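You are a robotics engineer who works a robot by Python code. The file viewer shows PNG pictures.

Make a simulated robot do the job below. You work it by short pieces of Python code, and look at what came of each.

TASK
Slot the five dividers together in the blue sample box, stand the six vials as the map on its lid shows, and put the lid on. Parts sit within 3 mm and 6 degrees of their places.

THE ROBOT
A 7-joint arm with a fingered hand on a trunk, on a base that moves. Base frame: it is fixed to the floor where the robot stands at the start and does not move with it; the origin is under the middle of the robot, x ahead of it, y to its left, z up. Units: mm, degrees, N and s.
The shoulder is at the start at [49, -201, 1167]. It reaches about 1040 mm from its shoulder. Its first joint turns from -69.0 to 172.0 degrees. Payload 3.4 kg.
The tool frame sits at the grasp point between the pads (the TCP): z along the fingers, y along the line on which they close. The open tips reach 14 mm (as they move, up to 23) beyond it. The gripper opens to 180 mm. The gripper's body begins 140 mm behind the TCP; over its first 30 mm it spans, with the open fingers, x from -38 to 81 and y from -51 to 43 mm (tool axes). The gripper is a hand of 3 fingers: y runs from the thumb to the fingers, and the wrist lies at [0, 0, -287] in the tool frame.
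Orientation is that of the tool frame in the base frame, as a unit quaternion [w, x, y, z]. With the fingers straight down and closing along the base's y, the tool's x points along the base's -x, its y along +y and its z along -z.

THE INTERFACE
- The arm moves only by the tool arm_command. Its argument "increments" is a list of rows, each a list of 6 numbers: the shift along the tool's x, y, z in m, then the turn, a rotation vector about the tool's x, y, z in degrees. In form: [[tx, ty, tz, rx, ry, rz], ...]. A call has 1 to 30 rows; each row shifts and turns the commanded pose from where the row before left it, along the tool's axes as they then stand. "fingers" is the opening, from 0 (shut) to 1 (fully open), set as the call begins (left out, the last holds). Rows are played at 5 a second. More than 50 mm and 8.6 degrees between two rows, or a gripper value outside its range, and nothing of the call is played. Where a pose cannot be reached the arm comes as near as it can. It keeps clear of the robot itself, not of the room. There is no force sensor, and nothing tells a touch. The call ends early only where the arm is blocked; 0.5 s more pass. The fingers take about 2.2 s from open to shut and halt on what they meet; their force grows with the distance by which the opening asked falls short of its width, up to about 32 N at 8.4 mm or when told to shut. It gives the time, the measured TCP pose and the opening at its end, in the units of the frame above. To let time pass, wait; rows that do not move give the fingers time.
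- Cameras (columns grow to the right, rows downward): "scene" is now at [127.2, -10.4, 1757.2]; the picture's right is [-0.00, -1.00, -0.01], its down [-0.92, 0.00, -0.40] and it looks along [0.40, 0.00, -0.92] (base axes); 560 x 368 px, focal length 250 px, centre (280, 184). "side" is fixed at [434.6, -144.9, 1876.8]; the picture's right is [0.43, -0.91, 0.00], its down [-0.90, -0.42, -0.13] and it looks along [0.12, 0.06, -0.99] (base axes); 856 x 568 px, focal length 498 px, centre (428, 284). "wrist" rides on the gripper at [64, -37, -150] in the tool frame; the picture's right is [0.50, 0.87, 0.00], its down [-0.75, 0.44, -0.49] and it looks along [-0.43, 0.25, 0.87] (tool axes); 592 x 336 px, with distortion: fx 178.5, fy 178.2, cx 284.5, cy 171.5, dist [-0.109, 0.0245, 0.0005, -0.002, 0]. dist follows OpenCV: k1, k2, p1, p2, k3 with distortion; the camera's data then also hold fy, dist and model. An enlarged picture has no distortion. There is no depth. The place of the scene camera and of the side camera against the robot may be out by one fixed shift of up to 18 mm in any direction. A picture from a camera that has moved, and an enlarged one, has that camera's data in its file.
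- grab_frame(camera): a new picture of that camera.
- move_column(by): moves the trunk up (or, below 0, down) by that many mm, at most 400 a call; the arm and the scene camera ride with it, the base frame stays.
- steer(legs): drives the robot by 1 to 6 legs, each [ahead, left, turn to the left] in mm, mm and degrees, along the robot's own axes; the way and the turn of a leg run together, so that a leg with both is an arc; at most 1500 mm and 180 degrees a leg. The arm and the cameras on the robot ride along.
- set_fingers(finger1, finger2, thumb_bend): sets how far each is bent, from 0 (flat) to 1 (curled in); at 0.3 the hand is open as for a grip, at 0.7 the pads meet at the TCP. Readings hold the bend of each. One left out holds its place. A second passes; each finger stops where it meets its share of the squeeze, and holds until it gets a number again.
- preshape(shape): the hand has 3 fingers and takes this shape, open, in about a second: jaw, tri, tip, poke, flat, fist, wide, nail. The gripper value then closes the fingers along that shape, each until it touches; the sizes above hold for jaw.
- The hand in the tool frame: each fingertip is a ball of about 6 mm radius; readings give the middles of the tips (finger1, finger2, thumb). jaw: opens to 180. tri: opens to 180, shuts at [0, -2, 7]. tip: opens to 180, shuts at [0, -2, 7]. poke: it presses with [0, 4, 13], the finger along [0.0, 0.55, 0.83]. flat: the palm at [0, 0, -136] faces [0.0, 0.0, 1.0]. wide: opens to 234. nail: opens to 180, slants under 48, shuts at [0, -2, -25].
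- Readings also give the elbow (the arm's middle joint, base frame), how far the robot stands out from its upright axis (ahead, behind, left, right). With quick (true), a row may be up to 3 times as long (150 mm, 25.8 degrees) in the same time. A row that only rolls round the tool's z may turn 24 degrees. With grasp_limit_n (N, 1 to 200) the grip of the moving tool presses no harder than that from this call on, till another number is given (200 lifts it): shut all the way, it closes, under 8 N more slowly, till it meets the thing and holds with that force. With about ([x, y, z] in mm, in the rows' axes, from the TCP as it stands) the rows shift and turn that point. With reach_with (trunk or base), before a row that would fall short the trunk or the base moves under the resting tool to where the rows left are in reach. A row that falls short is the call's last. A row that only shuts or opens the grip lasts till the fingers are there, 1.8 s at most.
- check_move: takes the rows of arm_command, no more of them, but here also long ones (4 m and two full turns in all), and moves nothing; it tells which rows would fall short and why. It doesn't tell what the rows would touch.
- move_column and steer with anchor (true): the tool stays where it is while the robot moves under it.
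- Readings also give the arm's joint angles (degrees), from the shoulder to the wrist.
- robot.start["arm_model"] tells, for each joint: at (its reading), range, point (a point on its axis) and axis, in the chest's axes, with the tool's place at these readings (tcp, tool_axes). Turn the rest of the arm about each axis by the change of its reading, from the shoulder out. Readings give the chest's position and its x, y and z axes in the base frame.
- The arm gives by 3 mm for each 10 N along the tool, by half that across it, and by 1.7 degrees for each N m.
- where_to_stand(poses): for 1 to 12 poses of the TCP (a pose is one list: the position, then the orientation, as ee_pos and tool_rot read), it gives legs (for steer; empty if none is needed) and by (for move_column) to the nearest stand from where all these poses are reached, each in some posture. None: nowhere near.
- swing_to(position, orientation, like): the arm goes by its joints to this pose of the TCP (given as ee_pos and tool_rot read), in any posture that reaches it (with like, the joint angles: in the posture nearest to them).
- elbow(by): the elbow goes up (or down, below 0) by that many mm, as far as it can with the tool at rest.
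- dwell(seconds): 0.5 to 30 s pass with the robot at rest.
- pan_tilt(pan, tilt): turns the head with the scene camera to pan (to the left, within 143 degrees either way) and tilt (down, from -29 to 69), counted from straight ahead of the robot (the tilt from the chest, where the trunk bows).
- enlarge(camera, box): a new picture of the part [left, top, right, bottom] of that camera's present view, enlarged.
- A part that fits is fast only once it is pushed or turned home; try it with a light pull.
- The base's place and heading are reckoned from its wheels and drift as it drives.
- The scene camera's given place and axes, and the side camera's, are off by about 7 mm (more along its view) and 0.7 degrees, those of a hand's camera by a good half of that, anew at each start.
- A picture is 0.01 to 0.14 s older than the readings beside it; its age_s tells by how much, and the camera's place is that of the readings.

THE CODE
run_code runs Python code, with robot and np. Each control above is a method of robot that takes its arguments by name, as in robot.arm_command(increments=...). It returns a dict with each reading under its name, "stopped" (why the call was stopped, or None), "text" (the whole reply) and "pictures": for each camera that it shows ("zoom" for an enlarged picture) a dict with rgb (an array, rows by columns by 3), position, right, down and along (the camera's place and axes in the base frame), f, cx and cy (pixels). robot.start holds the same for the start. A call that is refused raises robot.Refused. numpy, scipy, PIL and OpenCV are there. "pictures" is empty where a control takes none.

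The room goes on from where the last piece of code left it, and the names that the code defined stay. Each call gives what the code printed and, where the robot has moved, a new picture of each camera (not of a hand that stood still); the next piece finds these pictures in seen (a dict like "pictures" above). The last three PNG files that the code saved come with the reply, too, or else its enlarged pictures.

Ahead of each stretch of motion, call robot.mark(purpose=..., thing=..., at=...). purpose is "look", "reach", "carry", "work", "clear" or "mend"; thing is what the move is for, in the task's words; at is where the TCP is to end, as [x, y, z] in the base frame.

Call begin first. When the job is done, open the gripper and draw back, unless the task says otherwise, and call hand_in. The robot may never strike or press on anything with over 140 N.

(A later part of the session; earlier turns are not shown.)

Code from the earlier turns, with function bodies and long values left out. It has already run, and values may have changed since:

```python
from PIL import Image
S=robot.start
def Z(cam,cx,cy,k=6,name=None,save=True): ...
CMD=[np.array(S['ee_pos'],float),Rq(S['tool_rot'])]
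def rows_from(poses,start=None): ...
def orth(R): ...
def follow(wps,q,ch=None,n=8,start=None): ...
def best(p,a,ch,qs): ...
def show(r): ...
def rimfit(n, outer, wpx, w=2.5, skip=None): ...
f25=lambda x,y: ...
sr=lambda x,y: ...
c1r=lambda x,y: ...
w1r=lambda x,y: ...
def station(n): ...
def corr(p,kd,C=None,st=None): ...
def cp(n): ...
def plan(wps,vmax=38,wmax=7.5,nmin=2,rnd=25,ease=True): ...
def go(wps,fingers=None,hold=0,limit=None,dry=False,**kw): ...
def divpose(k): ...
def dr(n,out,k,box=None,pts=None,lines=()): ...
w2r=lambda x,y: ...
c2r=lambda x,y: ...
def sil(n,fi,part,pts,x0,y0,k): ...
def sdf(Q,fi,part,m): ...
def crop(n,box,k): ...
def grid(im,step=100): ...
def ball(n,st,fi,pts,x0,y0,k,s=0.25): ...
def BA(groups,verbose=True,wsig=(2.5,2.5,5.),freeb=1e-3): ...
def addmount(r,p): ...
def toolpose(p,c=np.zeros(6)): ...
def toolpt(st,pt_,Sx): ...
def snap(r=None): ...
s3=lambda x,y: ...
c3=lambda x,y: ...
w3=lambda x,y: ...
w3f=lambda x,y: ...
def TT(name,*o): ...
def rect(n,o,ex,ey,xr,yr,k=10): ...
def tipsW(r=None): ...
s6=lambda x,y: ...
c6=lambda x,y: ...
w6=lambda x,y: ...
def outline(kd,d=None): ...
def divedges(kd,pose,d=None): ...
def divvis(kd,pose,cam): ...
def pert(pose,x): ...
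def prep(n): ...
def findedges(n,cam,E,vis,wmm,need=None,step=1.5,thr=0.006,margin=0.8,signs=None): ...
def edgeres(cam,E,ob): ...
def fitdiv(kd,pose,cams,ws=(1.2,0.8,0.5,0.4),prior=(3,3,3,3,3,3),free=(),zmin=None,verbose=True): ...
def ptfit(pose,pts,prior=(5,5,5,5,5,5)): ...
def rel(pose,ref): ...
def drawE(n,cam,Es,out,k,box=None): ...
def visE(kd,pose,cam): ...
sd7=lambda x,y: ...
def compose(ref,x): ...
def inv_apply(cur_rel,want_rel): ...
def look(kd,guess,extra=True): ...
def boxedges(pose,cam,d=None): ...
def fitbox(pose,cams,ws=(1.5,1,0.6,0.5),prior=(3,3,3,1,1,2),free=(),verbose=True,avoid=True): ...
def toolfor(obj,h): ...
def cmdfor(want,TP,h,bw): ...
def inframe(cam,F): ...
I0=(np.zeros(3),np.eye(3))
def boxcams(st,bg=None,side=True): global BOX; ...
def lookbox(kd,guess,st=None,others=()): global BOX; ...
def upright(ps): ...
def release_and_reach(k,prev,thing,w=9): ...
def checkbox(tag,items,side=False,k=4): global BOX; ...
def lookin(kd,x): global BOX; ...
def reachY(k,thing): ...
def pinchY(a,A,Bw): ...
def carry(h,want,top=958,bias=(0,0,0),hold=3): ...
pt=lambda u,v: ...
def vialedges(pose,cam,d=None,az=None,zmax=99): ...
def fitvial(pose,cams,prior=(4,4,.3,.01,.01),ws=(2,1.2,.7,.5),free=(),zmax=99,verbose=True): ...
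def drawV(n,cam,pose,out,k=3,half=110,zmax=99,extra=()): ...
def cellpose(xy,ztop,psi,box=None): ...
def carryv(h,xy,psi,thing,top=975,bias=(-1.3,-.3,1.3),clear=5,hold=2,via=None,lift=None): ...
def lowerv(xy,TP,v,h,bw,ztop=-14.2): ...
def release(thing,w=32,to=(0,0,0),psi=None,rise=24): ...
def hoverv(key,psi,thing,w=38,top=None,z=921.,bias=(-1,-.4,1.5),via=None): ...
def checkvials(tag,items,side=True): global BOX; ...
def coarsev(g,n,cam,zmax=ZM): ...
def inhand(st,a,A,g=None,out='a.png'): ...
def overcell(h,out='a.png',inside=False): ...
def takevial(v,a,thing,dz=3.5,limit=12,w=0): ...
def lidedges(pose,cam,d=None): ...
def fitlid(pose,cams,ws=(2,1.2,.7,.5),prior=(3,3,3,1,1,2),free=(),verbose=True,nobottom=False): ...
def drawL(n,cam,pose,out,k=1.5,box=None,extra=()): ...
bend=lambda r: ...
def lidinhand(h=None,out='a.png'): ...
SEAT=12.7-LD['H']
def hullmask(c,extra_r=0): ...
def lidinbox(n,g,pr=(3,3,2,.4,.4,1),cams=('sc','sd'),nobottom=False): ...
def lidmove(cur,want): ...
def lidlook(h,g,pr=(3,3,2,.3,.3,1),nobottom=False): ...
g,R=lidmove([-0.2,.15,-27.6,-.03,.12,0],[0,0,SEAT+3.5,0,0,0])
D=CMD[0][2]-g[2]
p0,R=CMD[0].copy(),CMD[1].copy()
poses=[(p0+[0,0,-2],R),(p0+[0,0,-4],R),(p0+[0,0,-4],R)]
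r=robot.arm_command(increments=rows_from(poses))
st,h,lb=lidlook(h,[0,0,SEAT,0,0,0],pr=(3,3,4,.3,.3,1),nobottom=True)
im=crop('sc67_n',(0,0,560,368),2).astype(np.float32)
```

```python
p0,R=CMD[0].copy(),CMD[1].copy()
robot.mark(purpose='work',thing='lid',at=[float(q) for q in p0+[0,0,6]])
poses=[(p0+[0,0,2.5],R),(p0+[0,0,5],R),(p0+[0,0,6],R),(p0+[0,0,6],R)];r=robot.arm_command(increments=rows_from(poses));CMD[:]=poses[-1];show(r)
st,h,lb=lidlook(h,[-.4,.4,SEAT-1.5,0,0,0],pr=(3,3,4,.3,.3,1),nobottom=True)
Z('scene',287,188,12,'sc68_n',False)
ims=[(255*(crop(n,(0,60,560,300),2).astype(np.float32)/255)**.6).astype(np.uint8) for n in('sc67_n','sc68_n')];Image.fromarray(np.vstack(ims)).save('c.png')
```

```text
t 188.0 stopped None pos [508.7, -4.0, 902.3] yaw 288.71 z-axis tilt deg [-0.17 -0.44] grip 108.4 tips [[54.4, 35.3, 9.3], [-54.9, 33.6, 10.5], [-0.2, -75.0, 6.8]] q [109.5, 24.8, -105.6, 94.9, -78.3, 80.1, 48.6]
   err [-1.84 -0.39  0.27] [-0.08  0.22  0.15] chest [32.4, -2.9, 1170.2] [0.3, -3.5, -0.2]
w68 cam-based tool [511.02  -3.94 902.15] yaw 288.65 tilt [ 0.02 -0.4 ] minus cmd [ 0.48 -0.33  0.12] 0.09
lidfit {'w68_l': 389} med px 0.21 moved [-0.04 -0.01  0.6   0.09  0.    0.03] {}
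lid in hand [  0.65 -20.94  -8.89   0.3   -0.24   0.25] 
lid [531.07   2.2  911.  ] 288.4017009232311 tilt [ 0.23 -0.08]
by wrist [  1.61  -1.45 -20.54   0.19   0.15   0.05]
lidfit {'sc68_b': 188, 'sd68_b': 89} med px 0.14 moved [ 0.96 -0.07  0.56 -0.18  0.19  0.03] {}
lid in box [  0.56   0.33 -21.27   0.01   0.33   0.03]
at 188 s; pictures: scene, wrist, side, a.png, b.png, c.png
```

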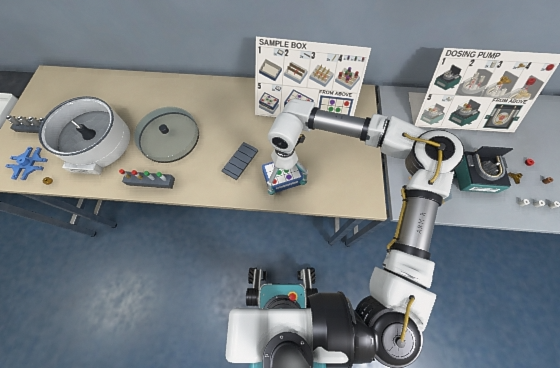

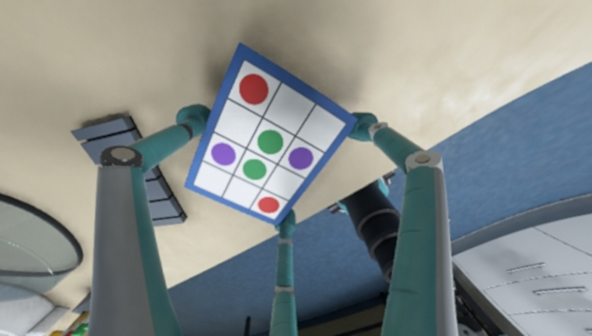

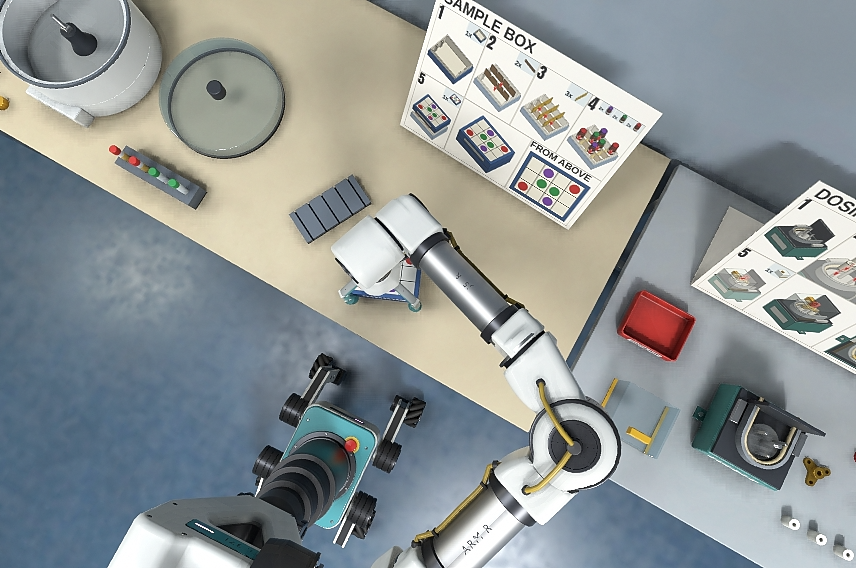

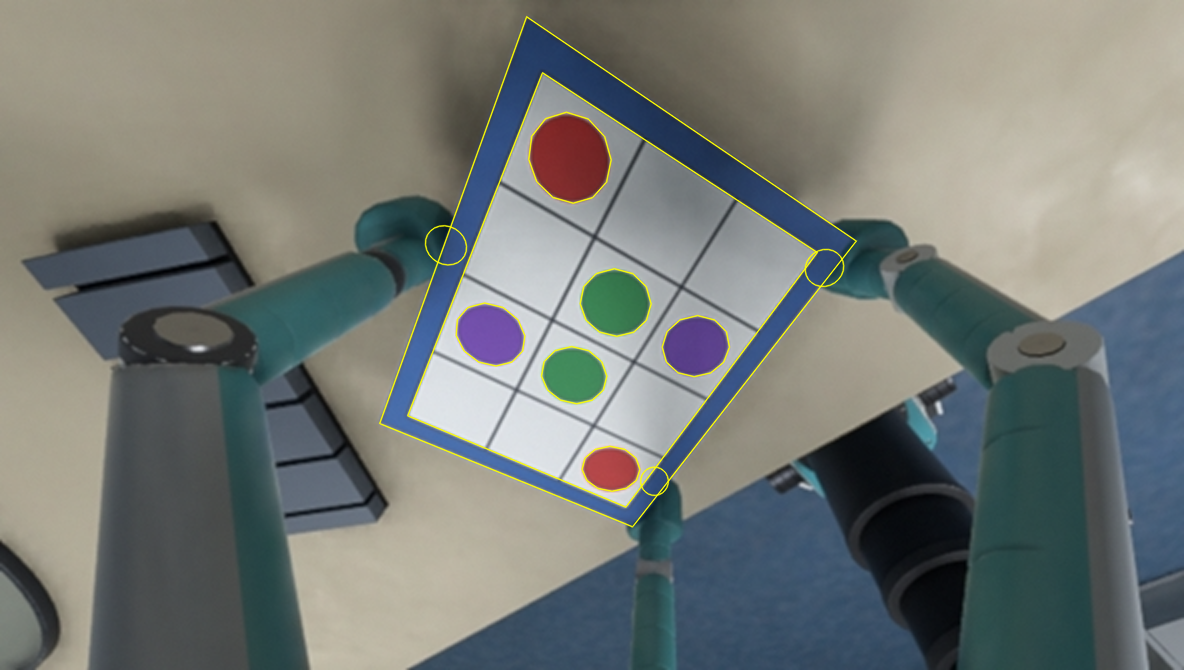

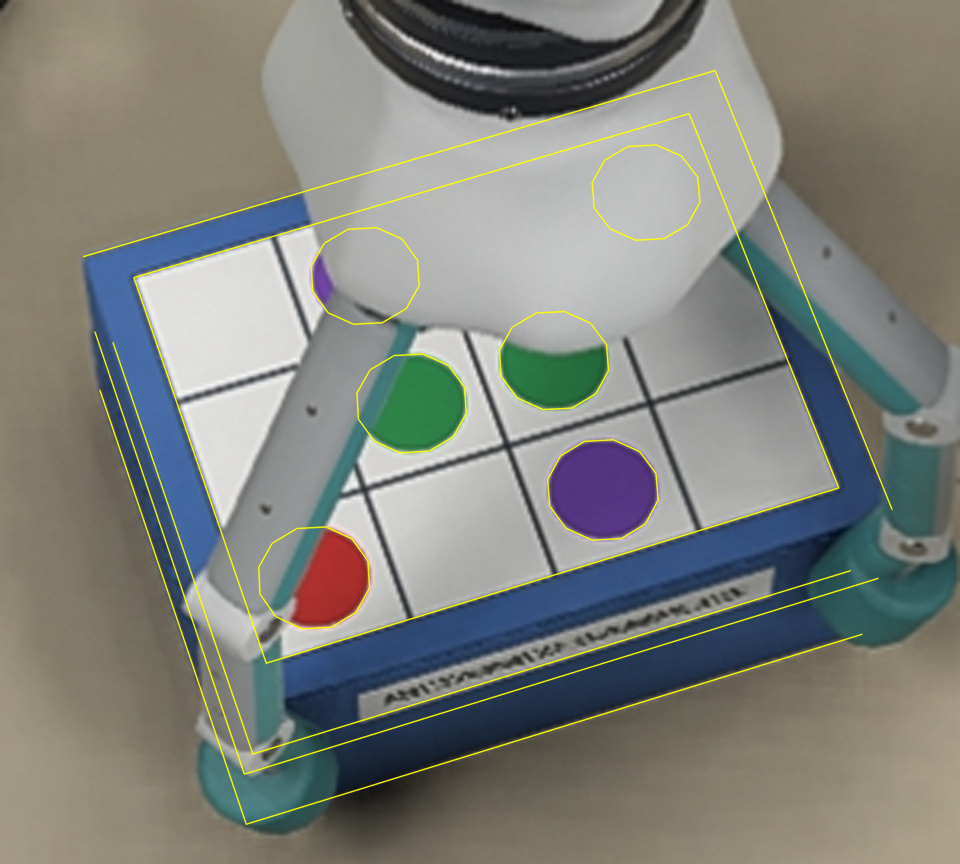

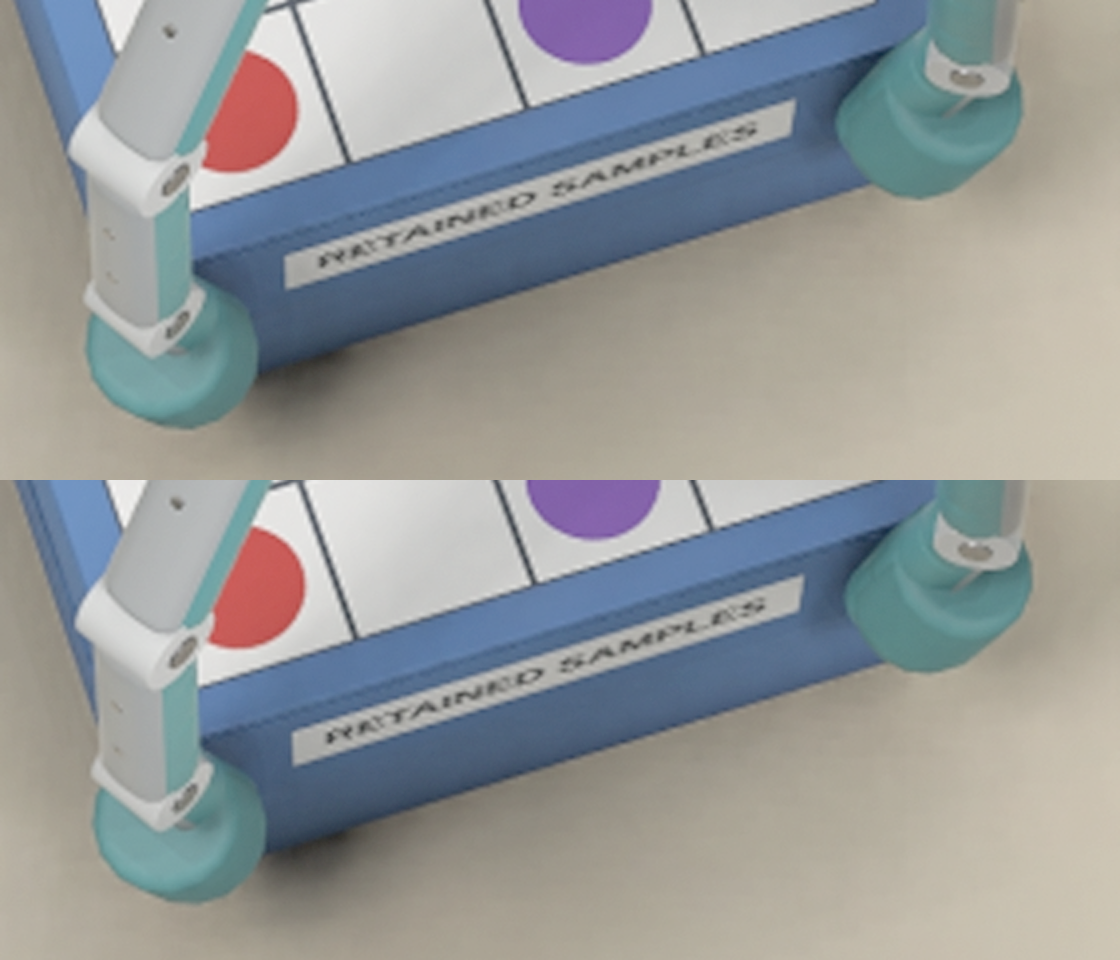

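```python
g,R=lidmove([0.56,.33,-21.3,0,.2,0],[0.1,0.1,-19.7,0,0,0])
robot.mark(purpose='work',thing='lid',at=[float(q) for q in g])
poses=[(g+[0,0,.6],R),(g,R),(g+[0,0,-1.5],R),(g+[0,0,-4],R),(g+[0,0,-7],R),(g+[0,0,-9],R),(g+[0,0,-9],R)]
r=robot.arm_command(increments=rows_from(poses),fingers=108/180,grasp_limit_n=30);CMD[:]=poses[-1];show(r)
st,h,lb=lidlook(h,[0,0.3,-19.7,0,0,0],pr=(3,3,4,.3,.3,1),nobottom=True)
```

```text
t 190.0 stopped None pos [510.0, -2.7, 895.2] yaw 288.80 z-axis tilt deg [ 0.25 -0.04] grip 109.7 tips [[43.3, 32.8, 6.8], [-43.2, 33.3, 6.9], [-0.5, -75.2, 5.3]] q [108.8, 24.9, -105.8, 95.0, -79.1, 79.2, 48.7]
   err [-0.6   0.37  3.77] [ 0.13 -0.28  0.25] chest [31.1, -4.8, 1170.9] [0.3, -3.5, -0.2]
w69 cam-based tool [510.38  -3.16 895.25] yaw 288.70 tilt [ 0.32 -0.04] minus cmd [-0.22 -0.09  3.81] 0.14
lidfit {'w69_l': 384} med px 0.17 moved [ 0.13 -0.7  -4.63 -0.39  0.29 -0.41] {}
lid in hand [  0.8  -21.61 -13.52  -0.08   0.05  -0.16] 
lid [531.03   3.03 908.88] 288.85294542329973 tilt [ 0.26 -0.11]
by wrist [  0.81  -1.69 -18.42   0.21   0.19  -0.4 ]
lidfit {'sc69_b': 181, 'sd69_b': 77} med px 0.14 moved [-0.05 -1.17  0.28 -0.2  -0.07 -0.46] {}
lid in box [ -0.05  -0.87 -19.43   0.01   0.12  -0.46]
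at 190 s; pictures: scene, wrist, side, a.png, b.png, c.png
```

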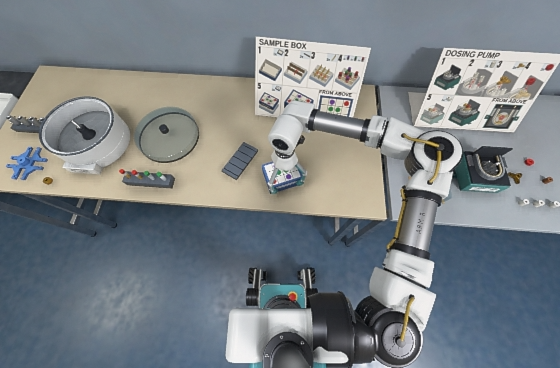

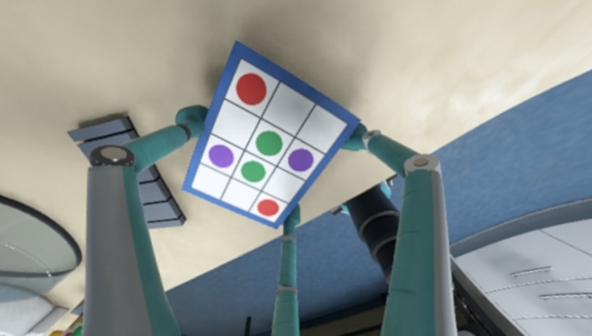

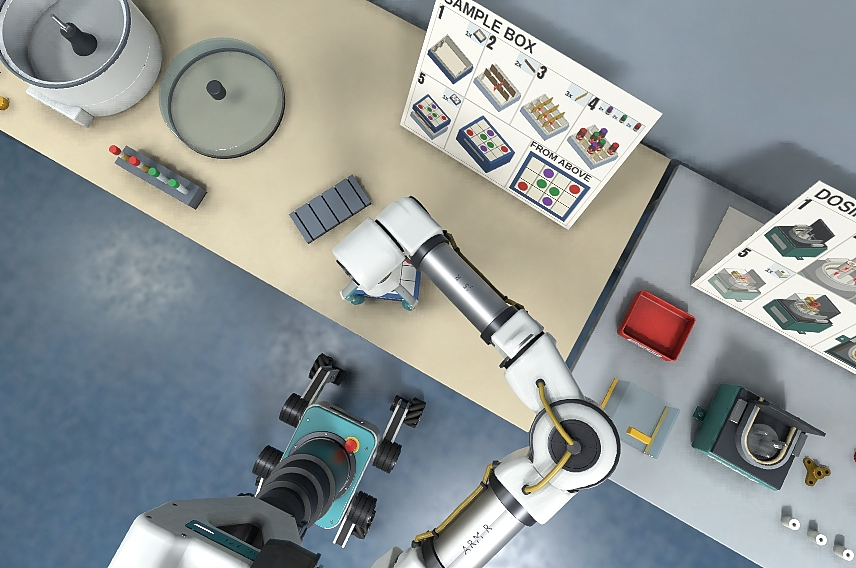

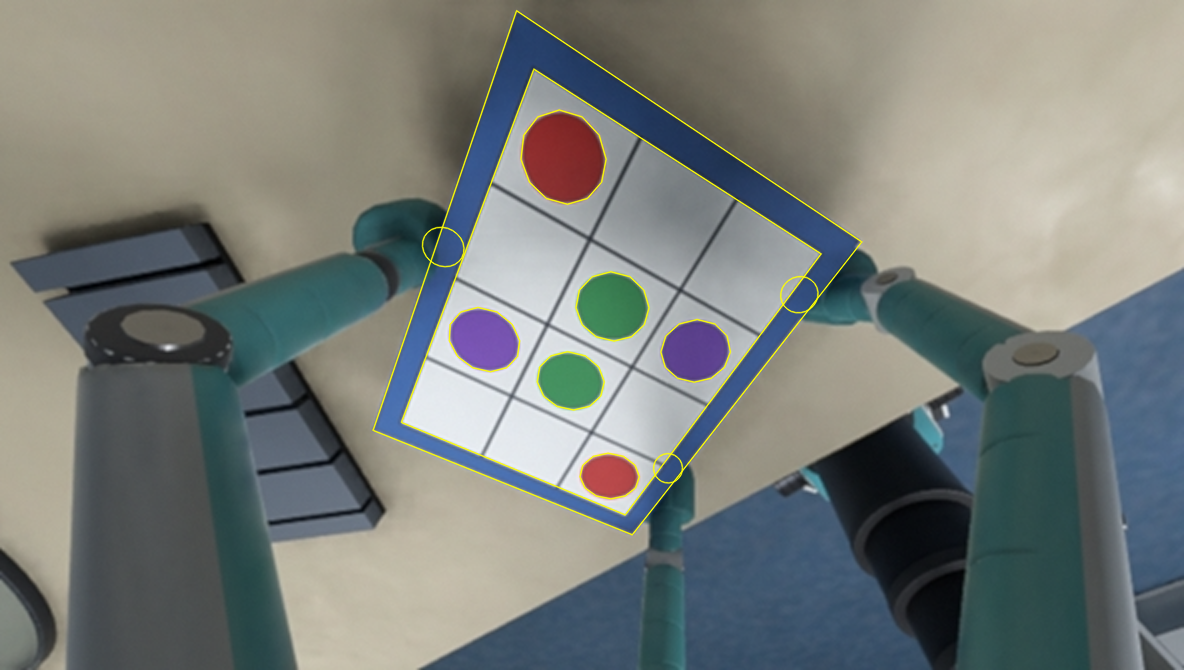

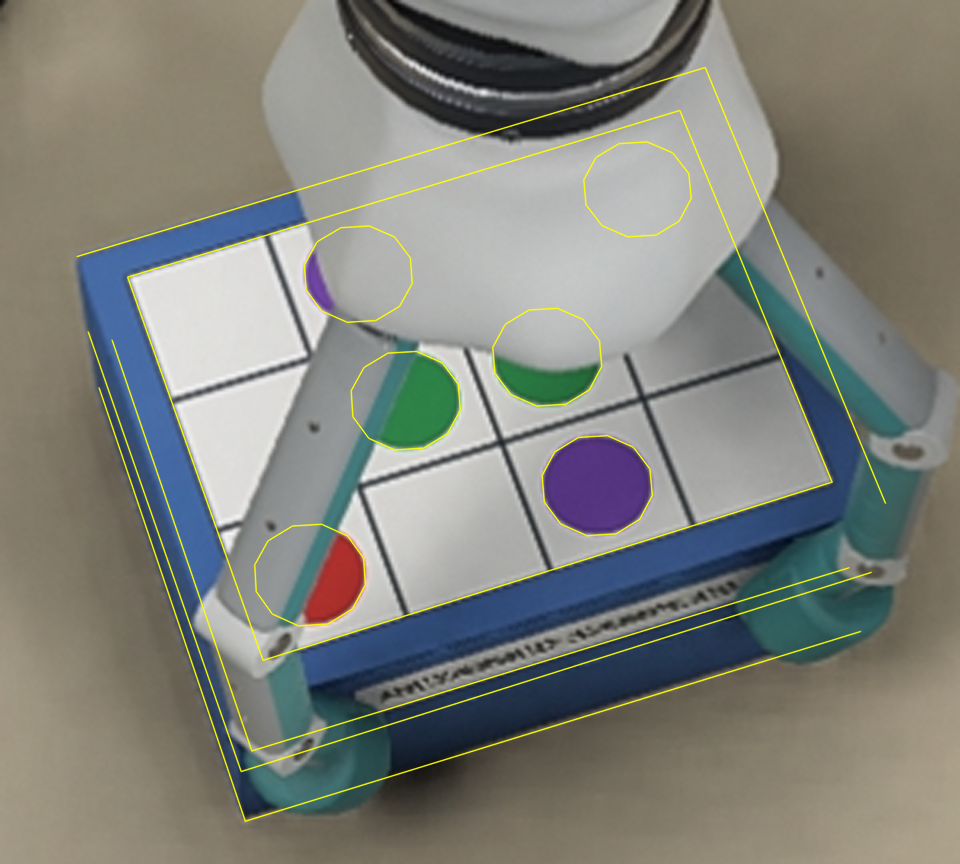

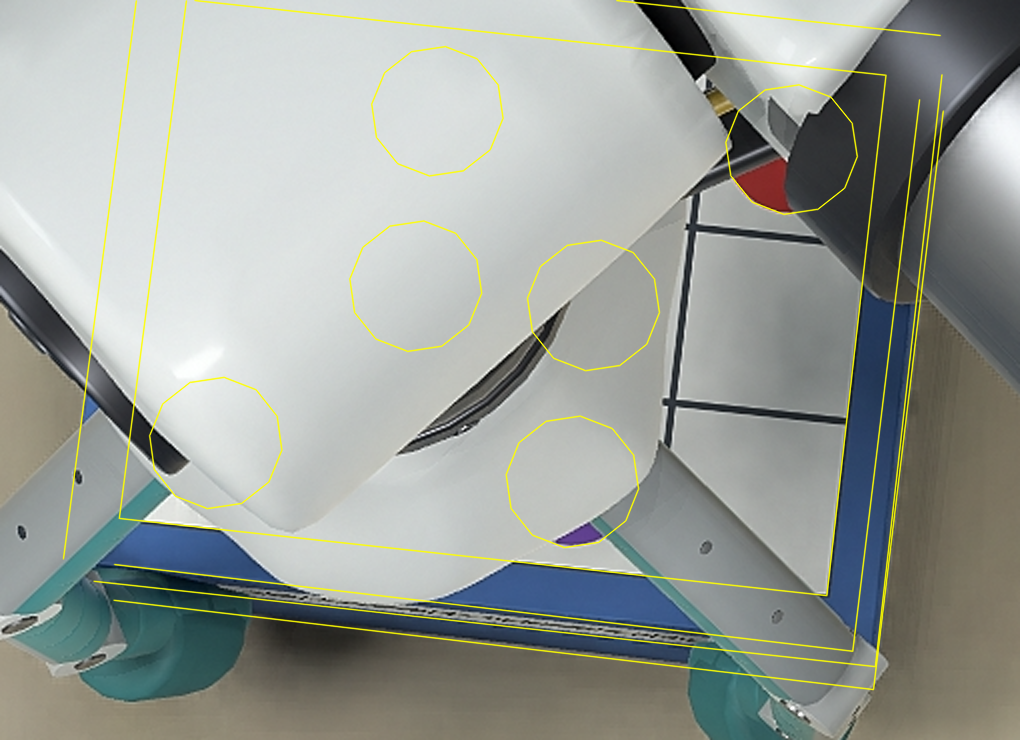

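```python
p0,R0=CMD[0].copy(),CMD[1].copy();e=np.array([500.,-190,1010])
robot.mark(purpose='clear',thing='lid',at=[float(q) for q in e])
poses=[(p0,R0)]*2+[(p0+[0,0,1.5],R0),(p0+[0,0,3],R0),(p0+[0,0,4],R0),(p0+[0,0,9],R0)]
save=list(CMD);CMD[:]=poses[-1];poses+=plan([(p0+[0,0,62],R0),(e,280)],vmax=34,rnd=16);CMD[:]=save
rows=rows_from(poses);print(len(rows),robot.check_move(increments=rows)['text'].split('\n')[0])
r=robot.arm_command(increments=rows,fingers=1.0);CMD[:]=poses[-1];show(r)
Z('scene',283,172,6,'sc70_b',False);Z('side',388,273,6,'sd70_b',False)
Lb,cs=lidinbox('70',compose(I0,[0,-1,-19.7,0,0,-.4]),pr=(4,4,3,1,1,2),nobottom=True)
for nm,o,k,bx in(('sc70_b','b.png',3.2,(130,50,430,330)),('sd70_b','c.png',2,(150,60,700,500))):
    E,vis=boxedges(I0,cs[nm]['position']);vis[:12]=False;vis[16:]=False;drawL('',cs[nm],Lb,o,k,bx,extra=list(E[vis]))
Z('scene',283,177,9,'sc70_n',False);Image.fromarray((255*(crop('sc70_n',(0,0,560,368),2).astype(np.float32)/255)**.6).astype(np.uint8)).save('a.png')
```

```text
16 every row is in reach
t 194.9 stopped None pos [497.9, -189.2, 1009.5] yaw 279.98 z-axis tilt deg [-0.1   0.24] grip 179.6 tips [[82.8, 48.6, 7.9], [-83.0, 48.0, 7.6], [-0.5, -97.6, 7.0]] q [120.6, 50.7, -103.7, 102.3, -73.6, 92.6, 40.1]
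   err [-2.1  0.8 -0.5] [ 0.24  0.1  -0.02] chest [32.4, -5.7, 1168.4] [0.3, -3.5, -0.2]
lidfit {'sc70_b': 324, 'sd70_b': 324} med px 0.16 moved [ 0.15 -0.19  0.05 -0.2   0.11  0.11] {}
lid in box [  0.15  -1.2  -19.65  -0.2    0.11  -0.29]
at 195 s; pictures: scene, wrist, side, b.png, c.png, a.png
```

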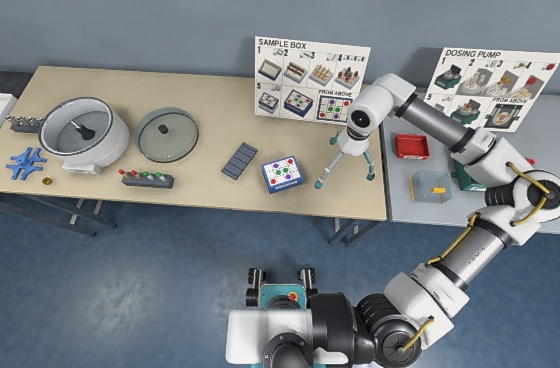

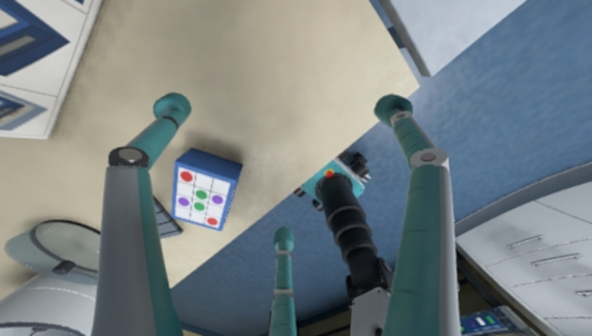

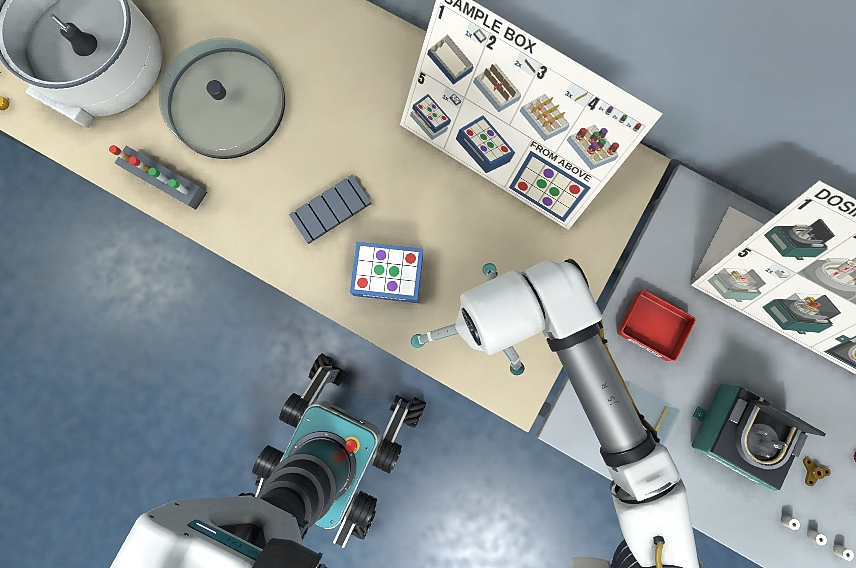

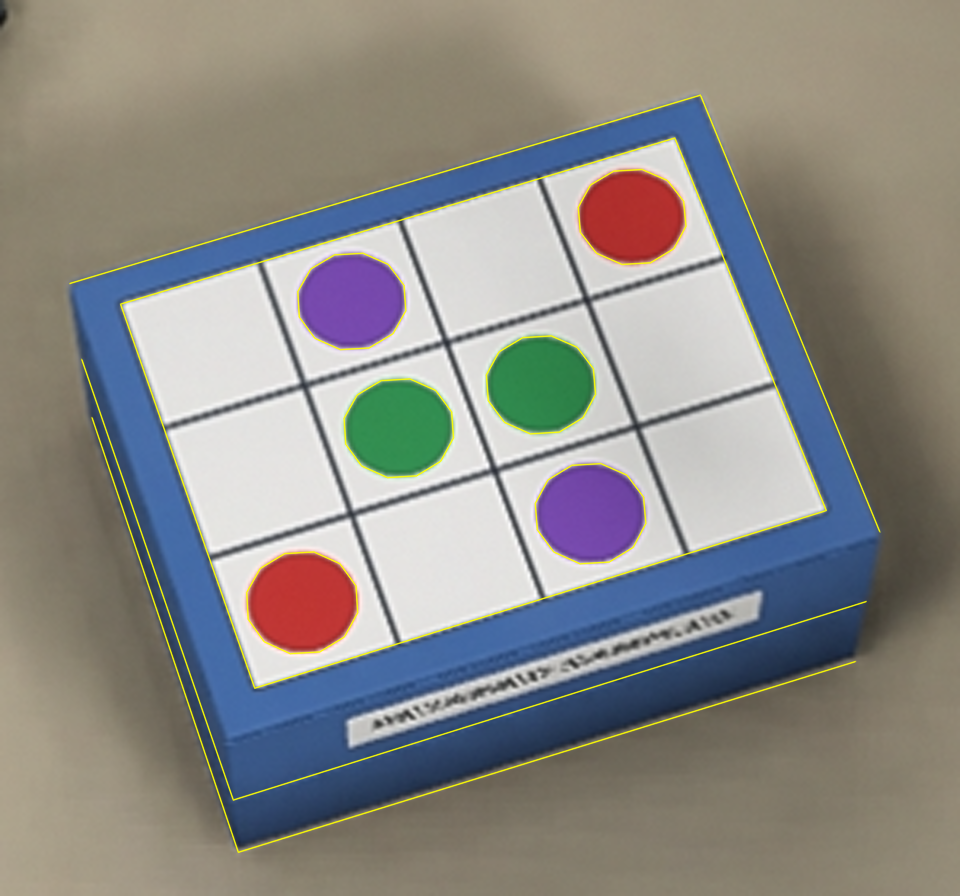

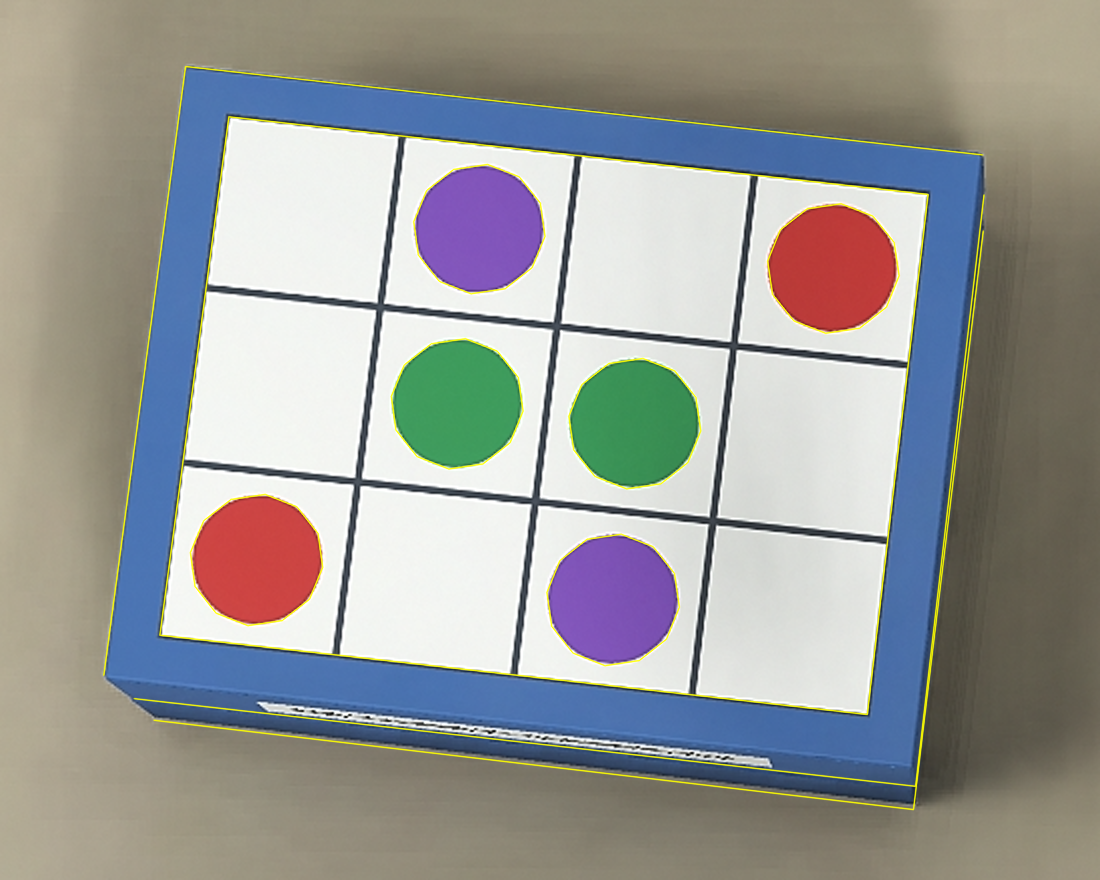

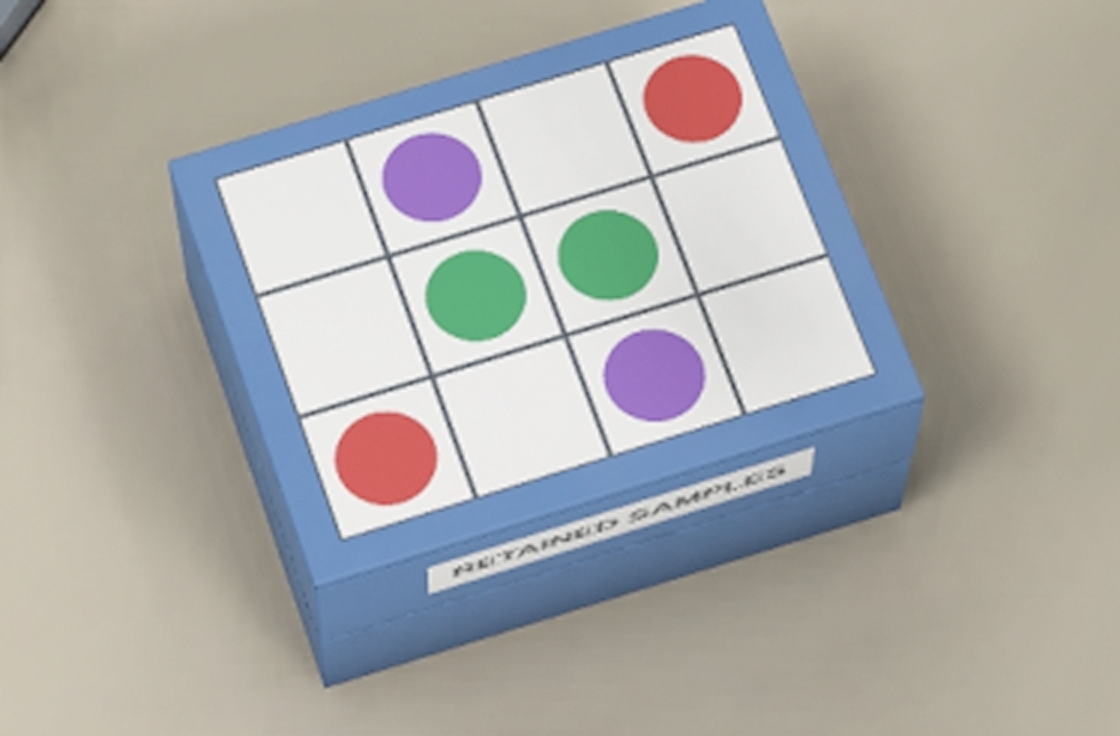

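```python
p=Z('wrist',208,188,3.6,'w70_z',False);Image.fromarray((255*(crop('w70_z',(130,0,460,336),3).astype(np.float32)/255)**.6).astype(np.uint8)).save('a.png')
a0=S['pictures']['side']['rgb'];a1=robot.grab_frame(camera='side')['pictures']['side']['rgb'];Image.fromarray(np.vstack([a0[:480],a1[:480]])).save('b.png')
```

```text
at 195 s; pictures: a.png, b.png
```

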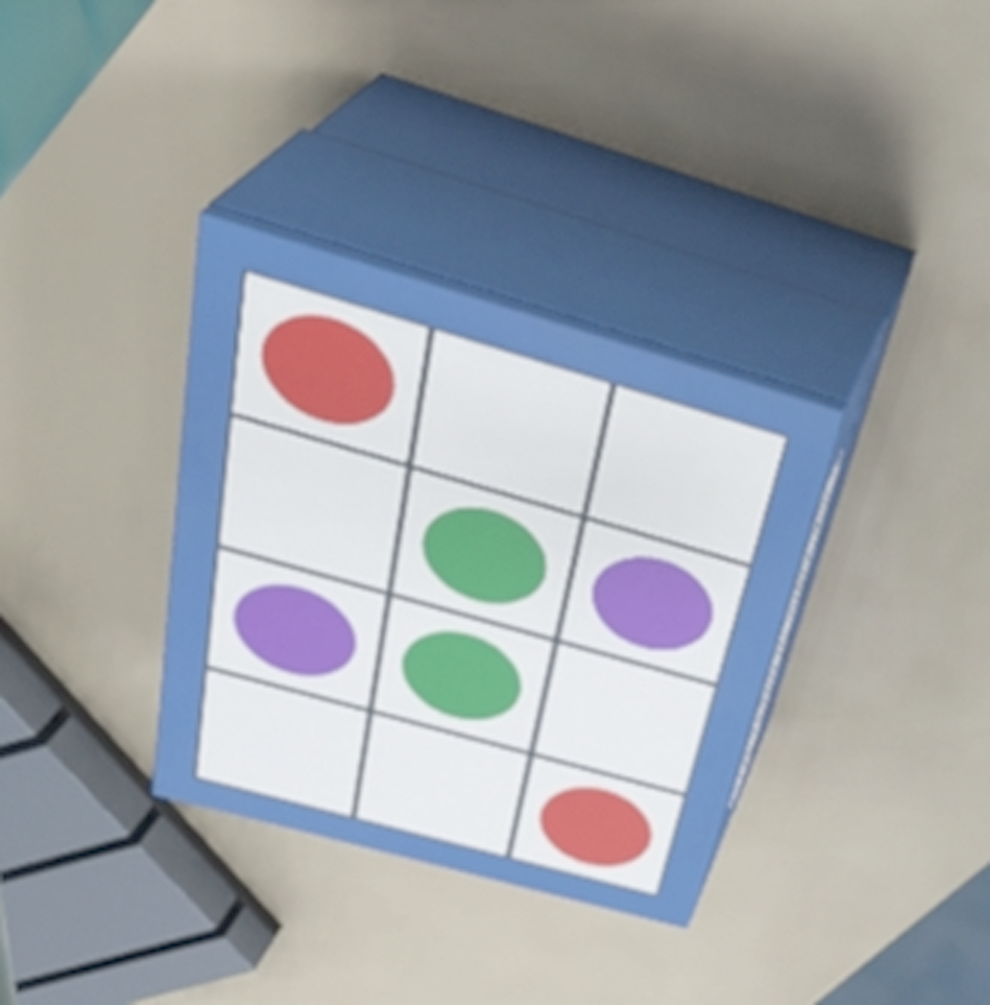

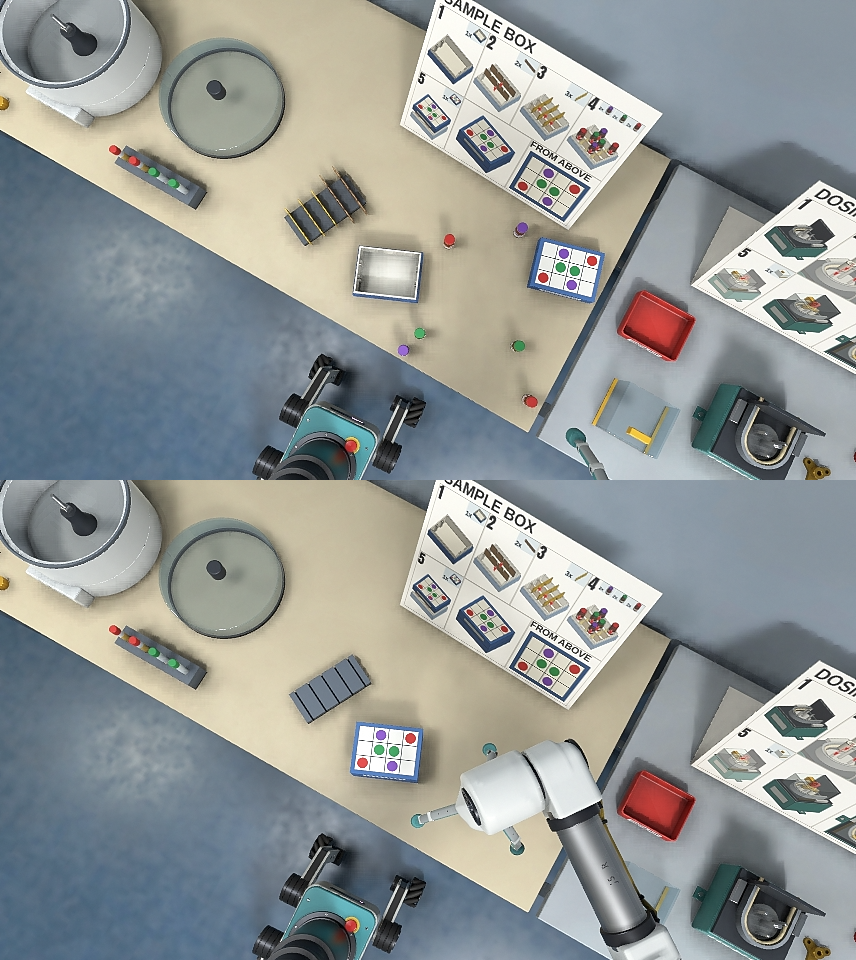

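Request:
hand_in()

```text
Handed in.
```

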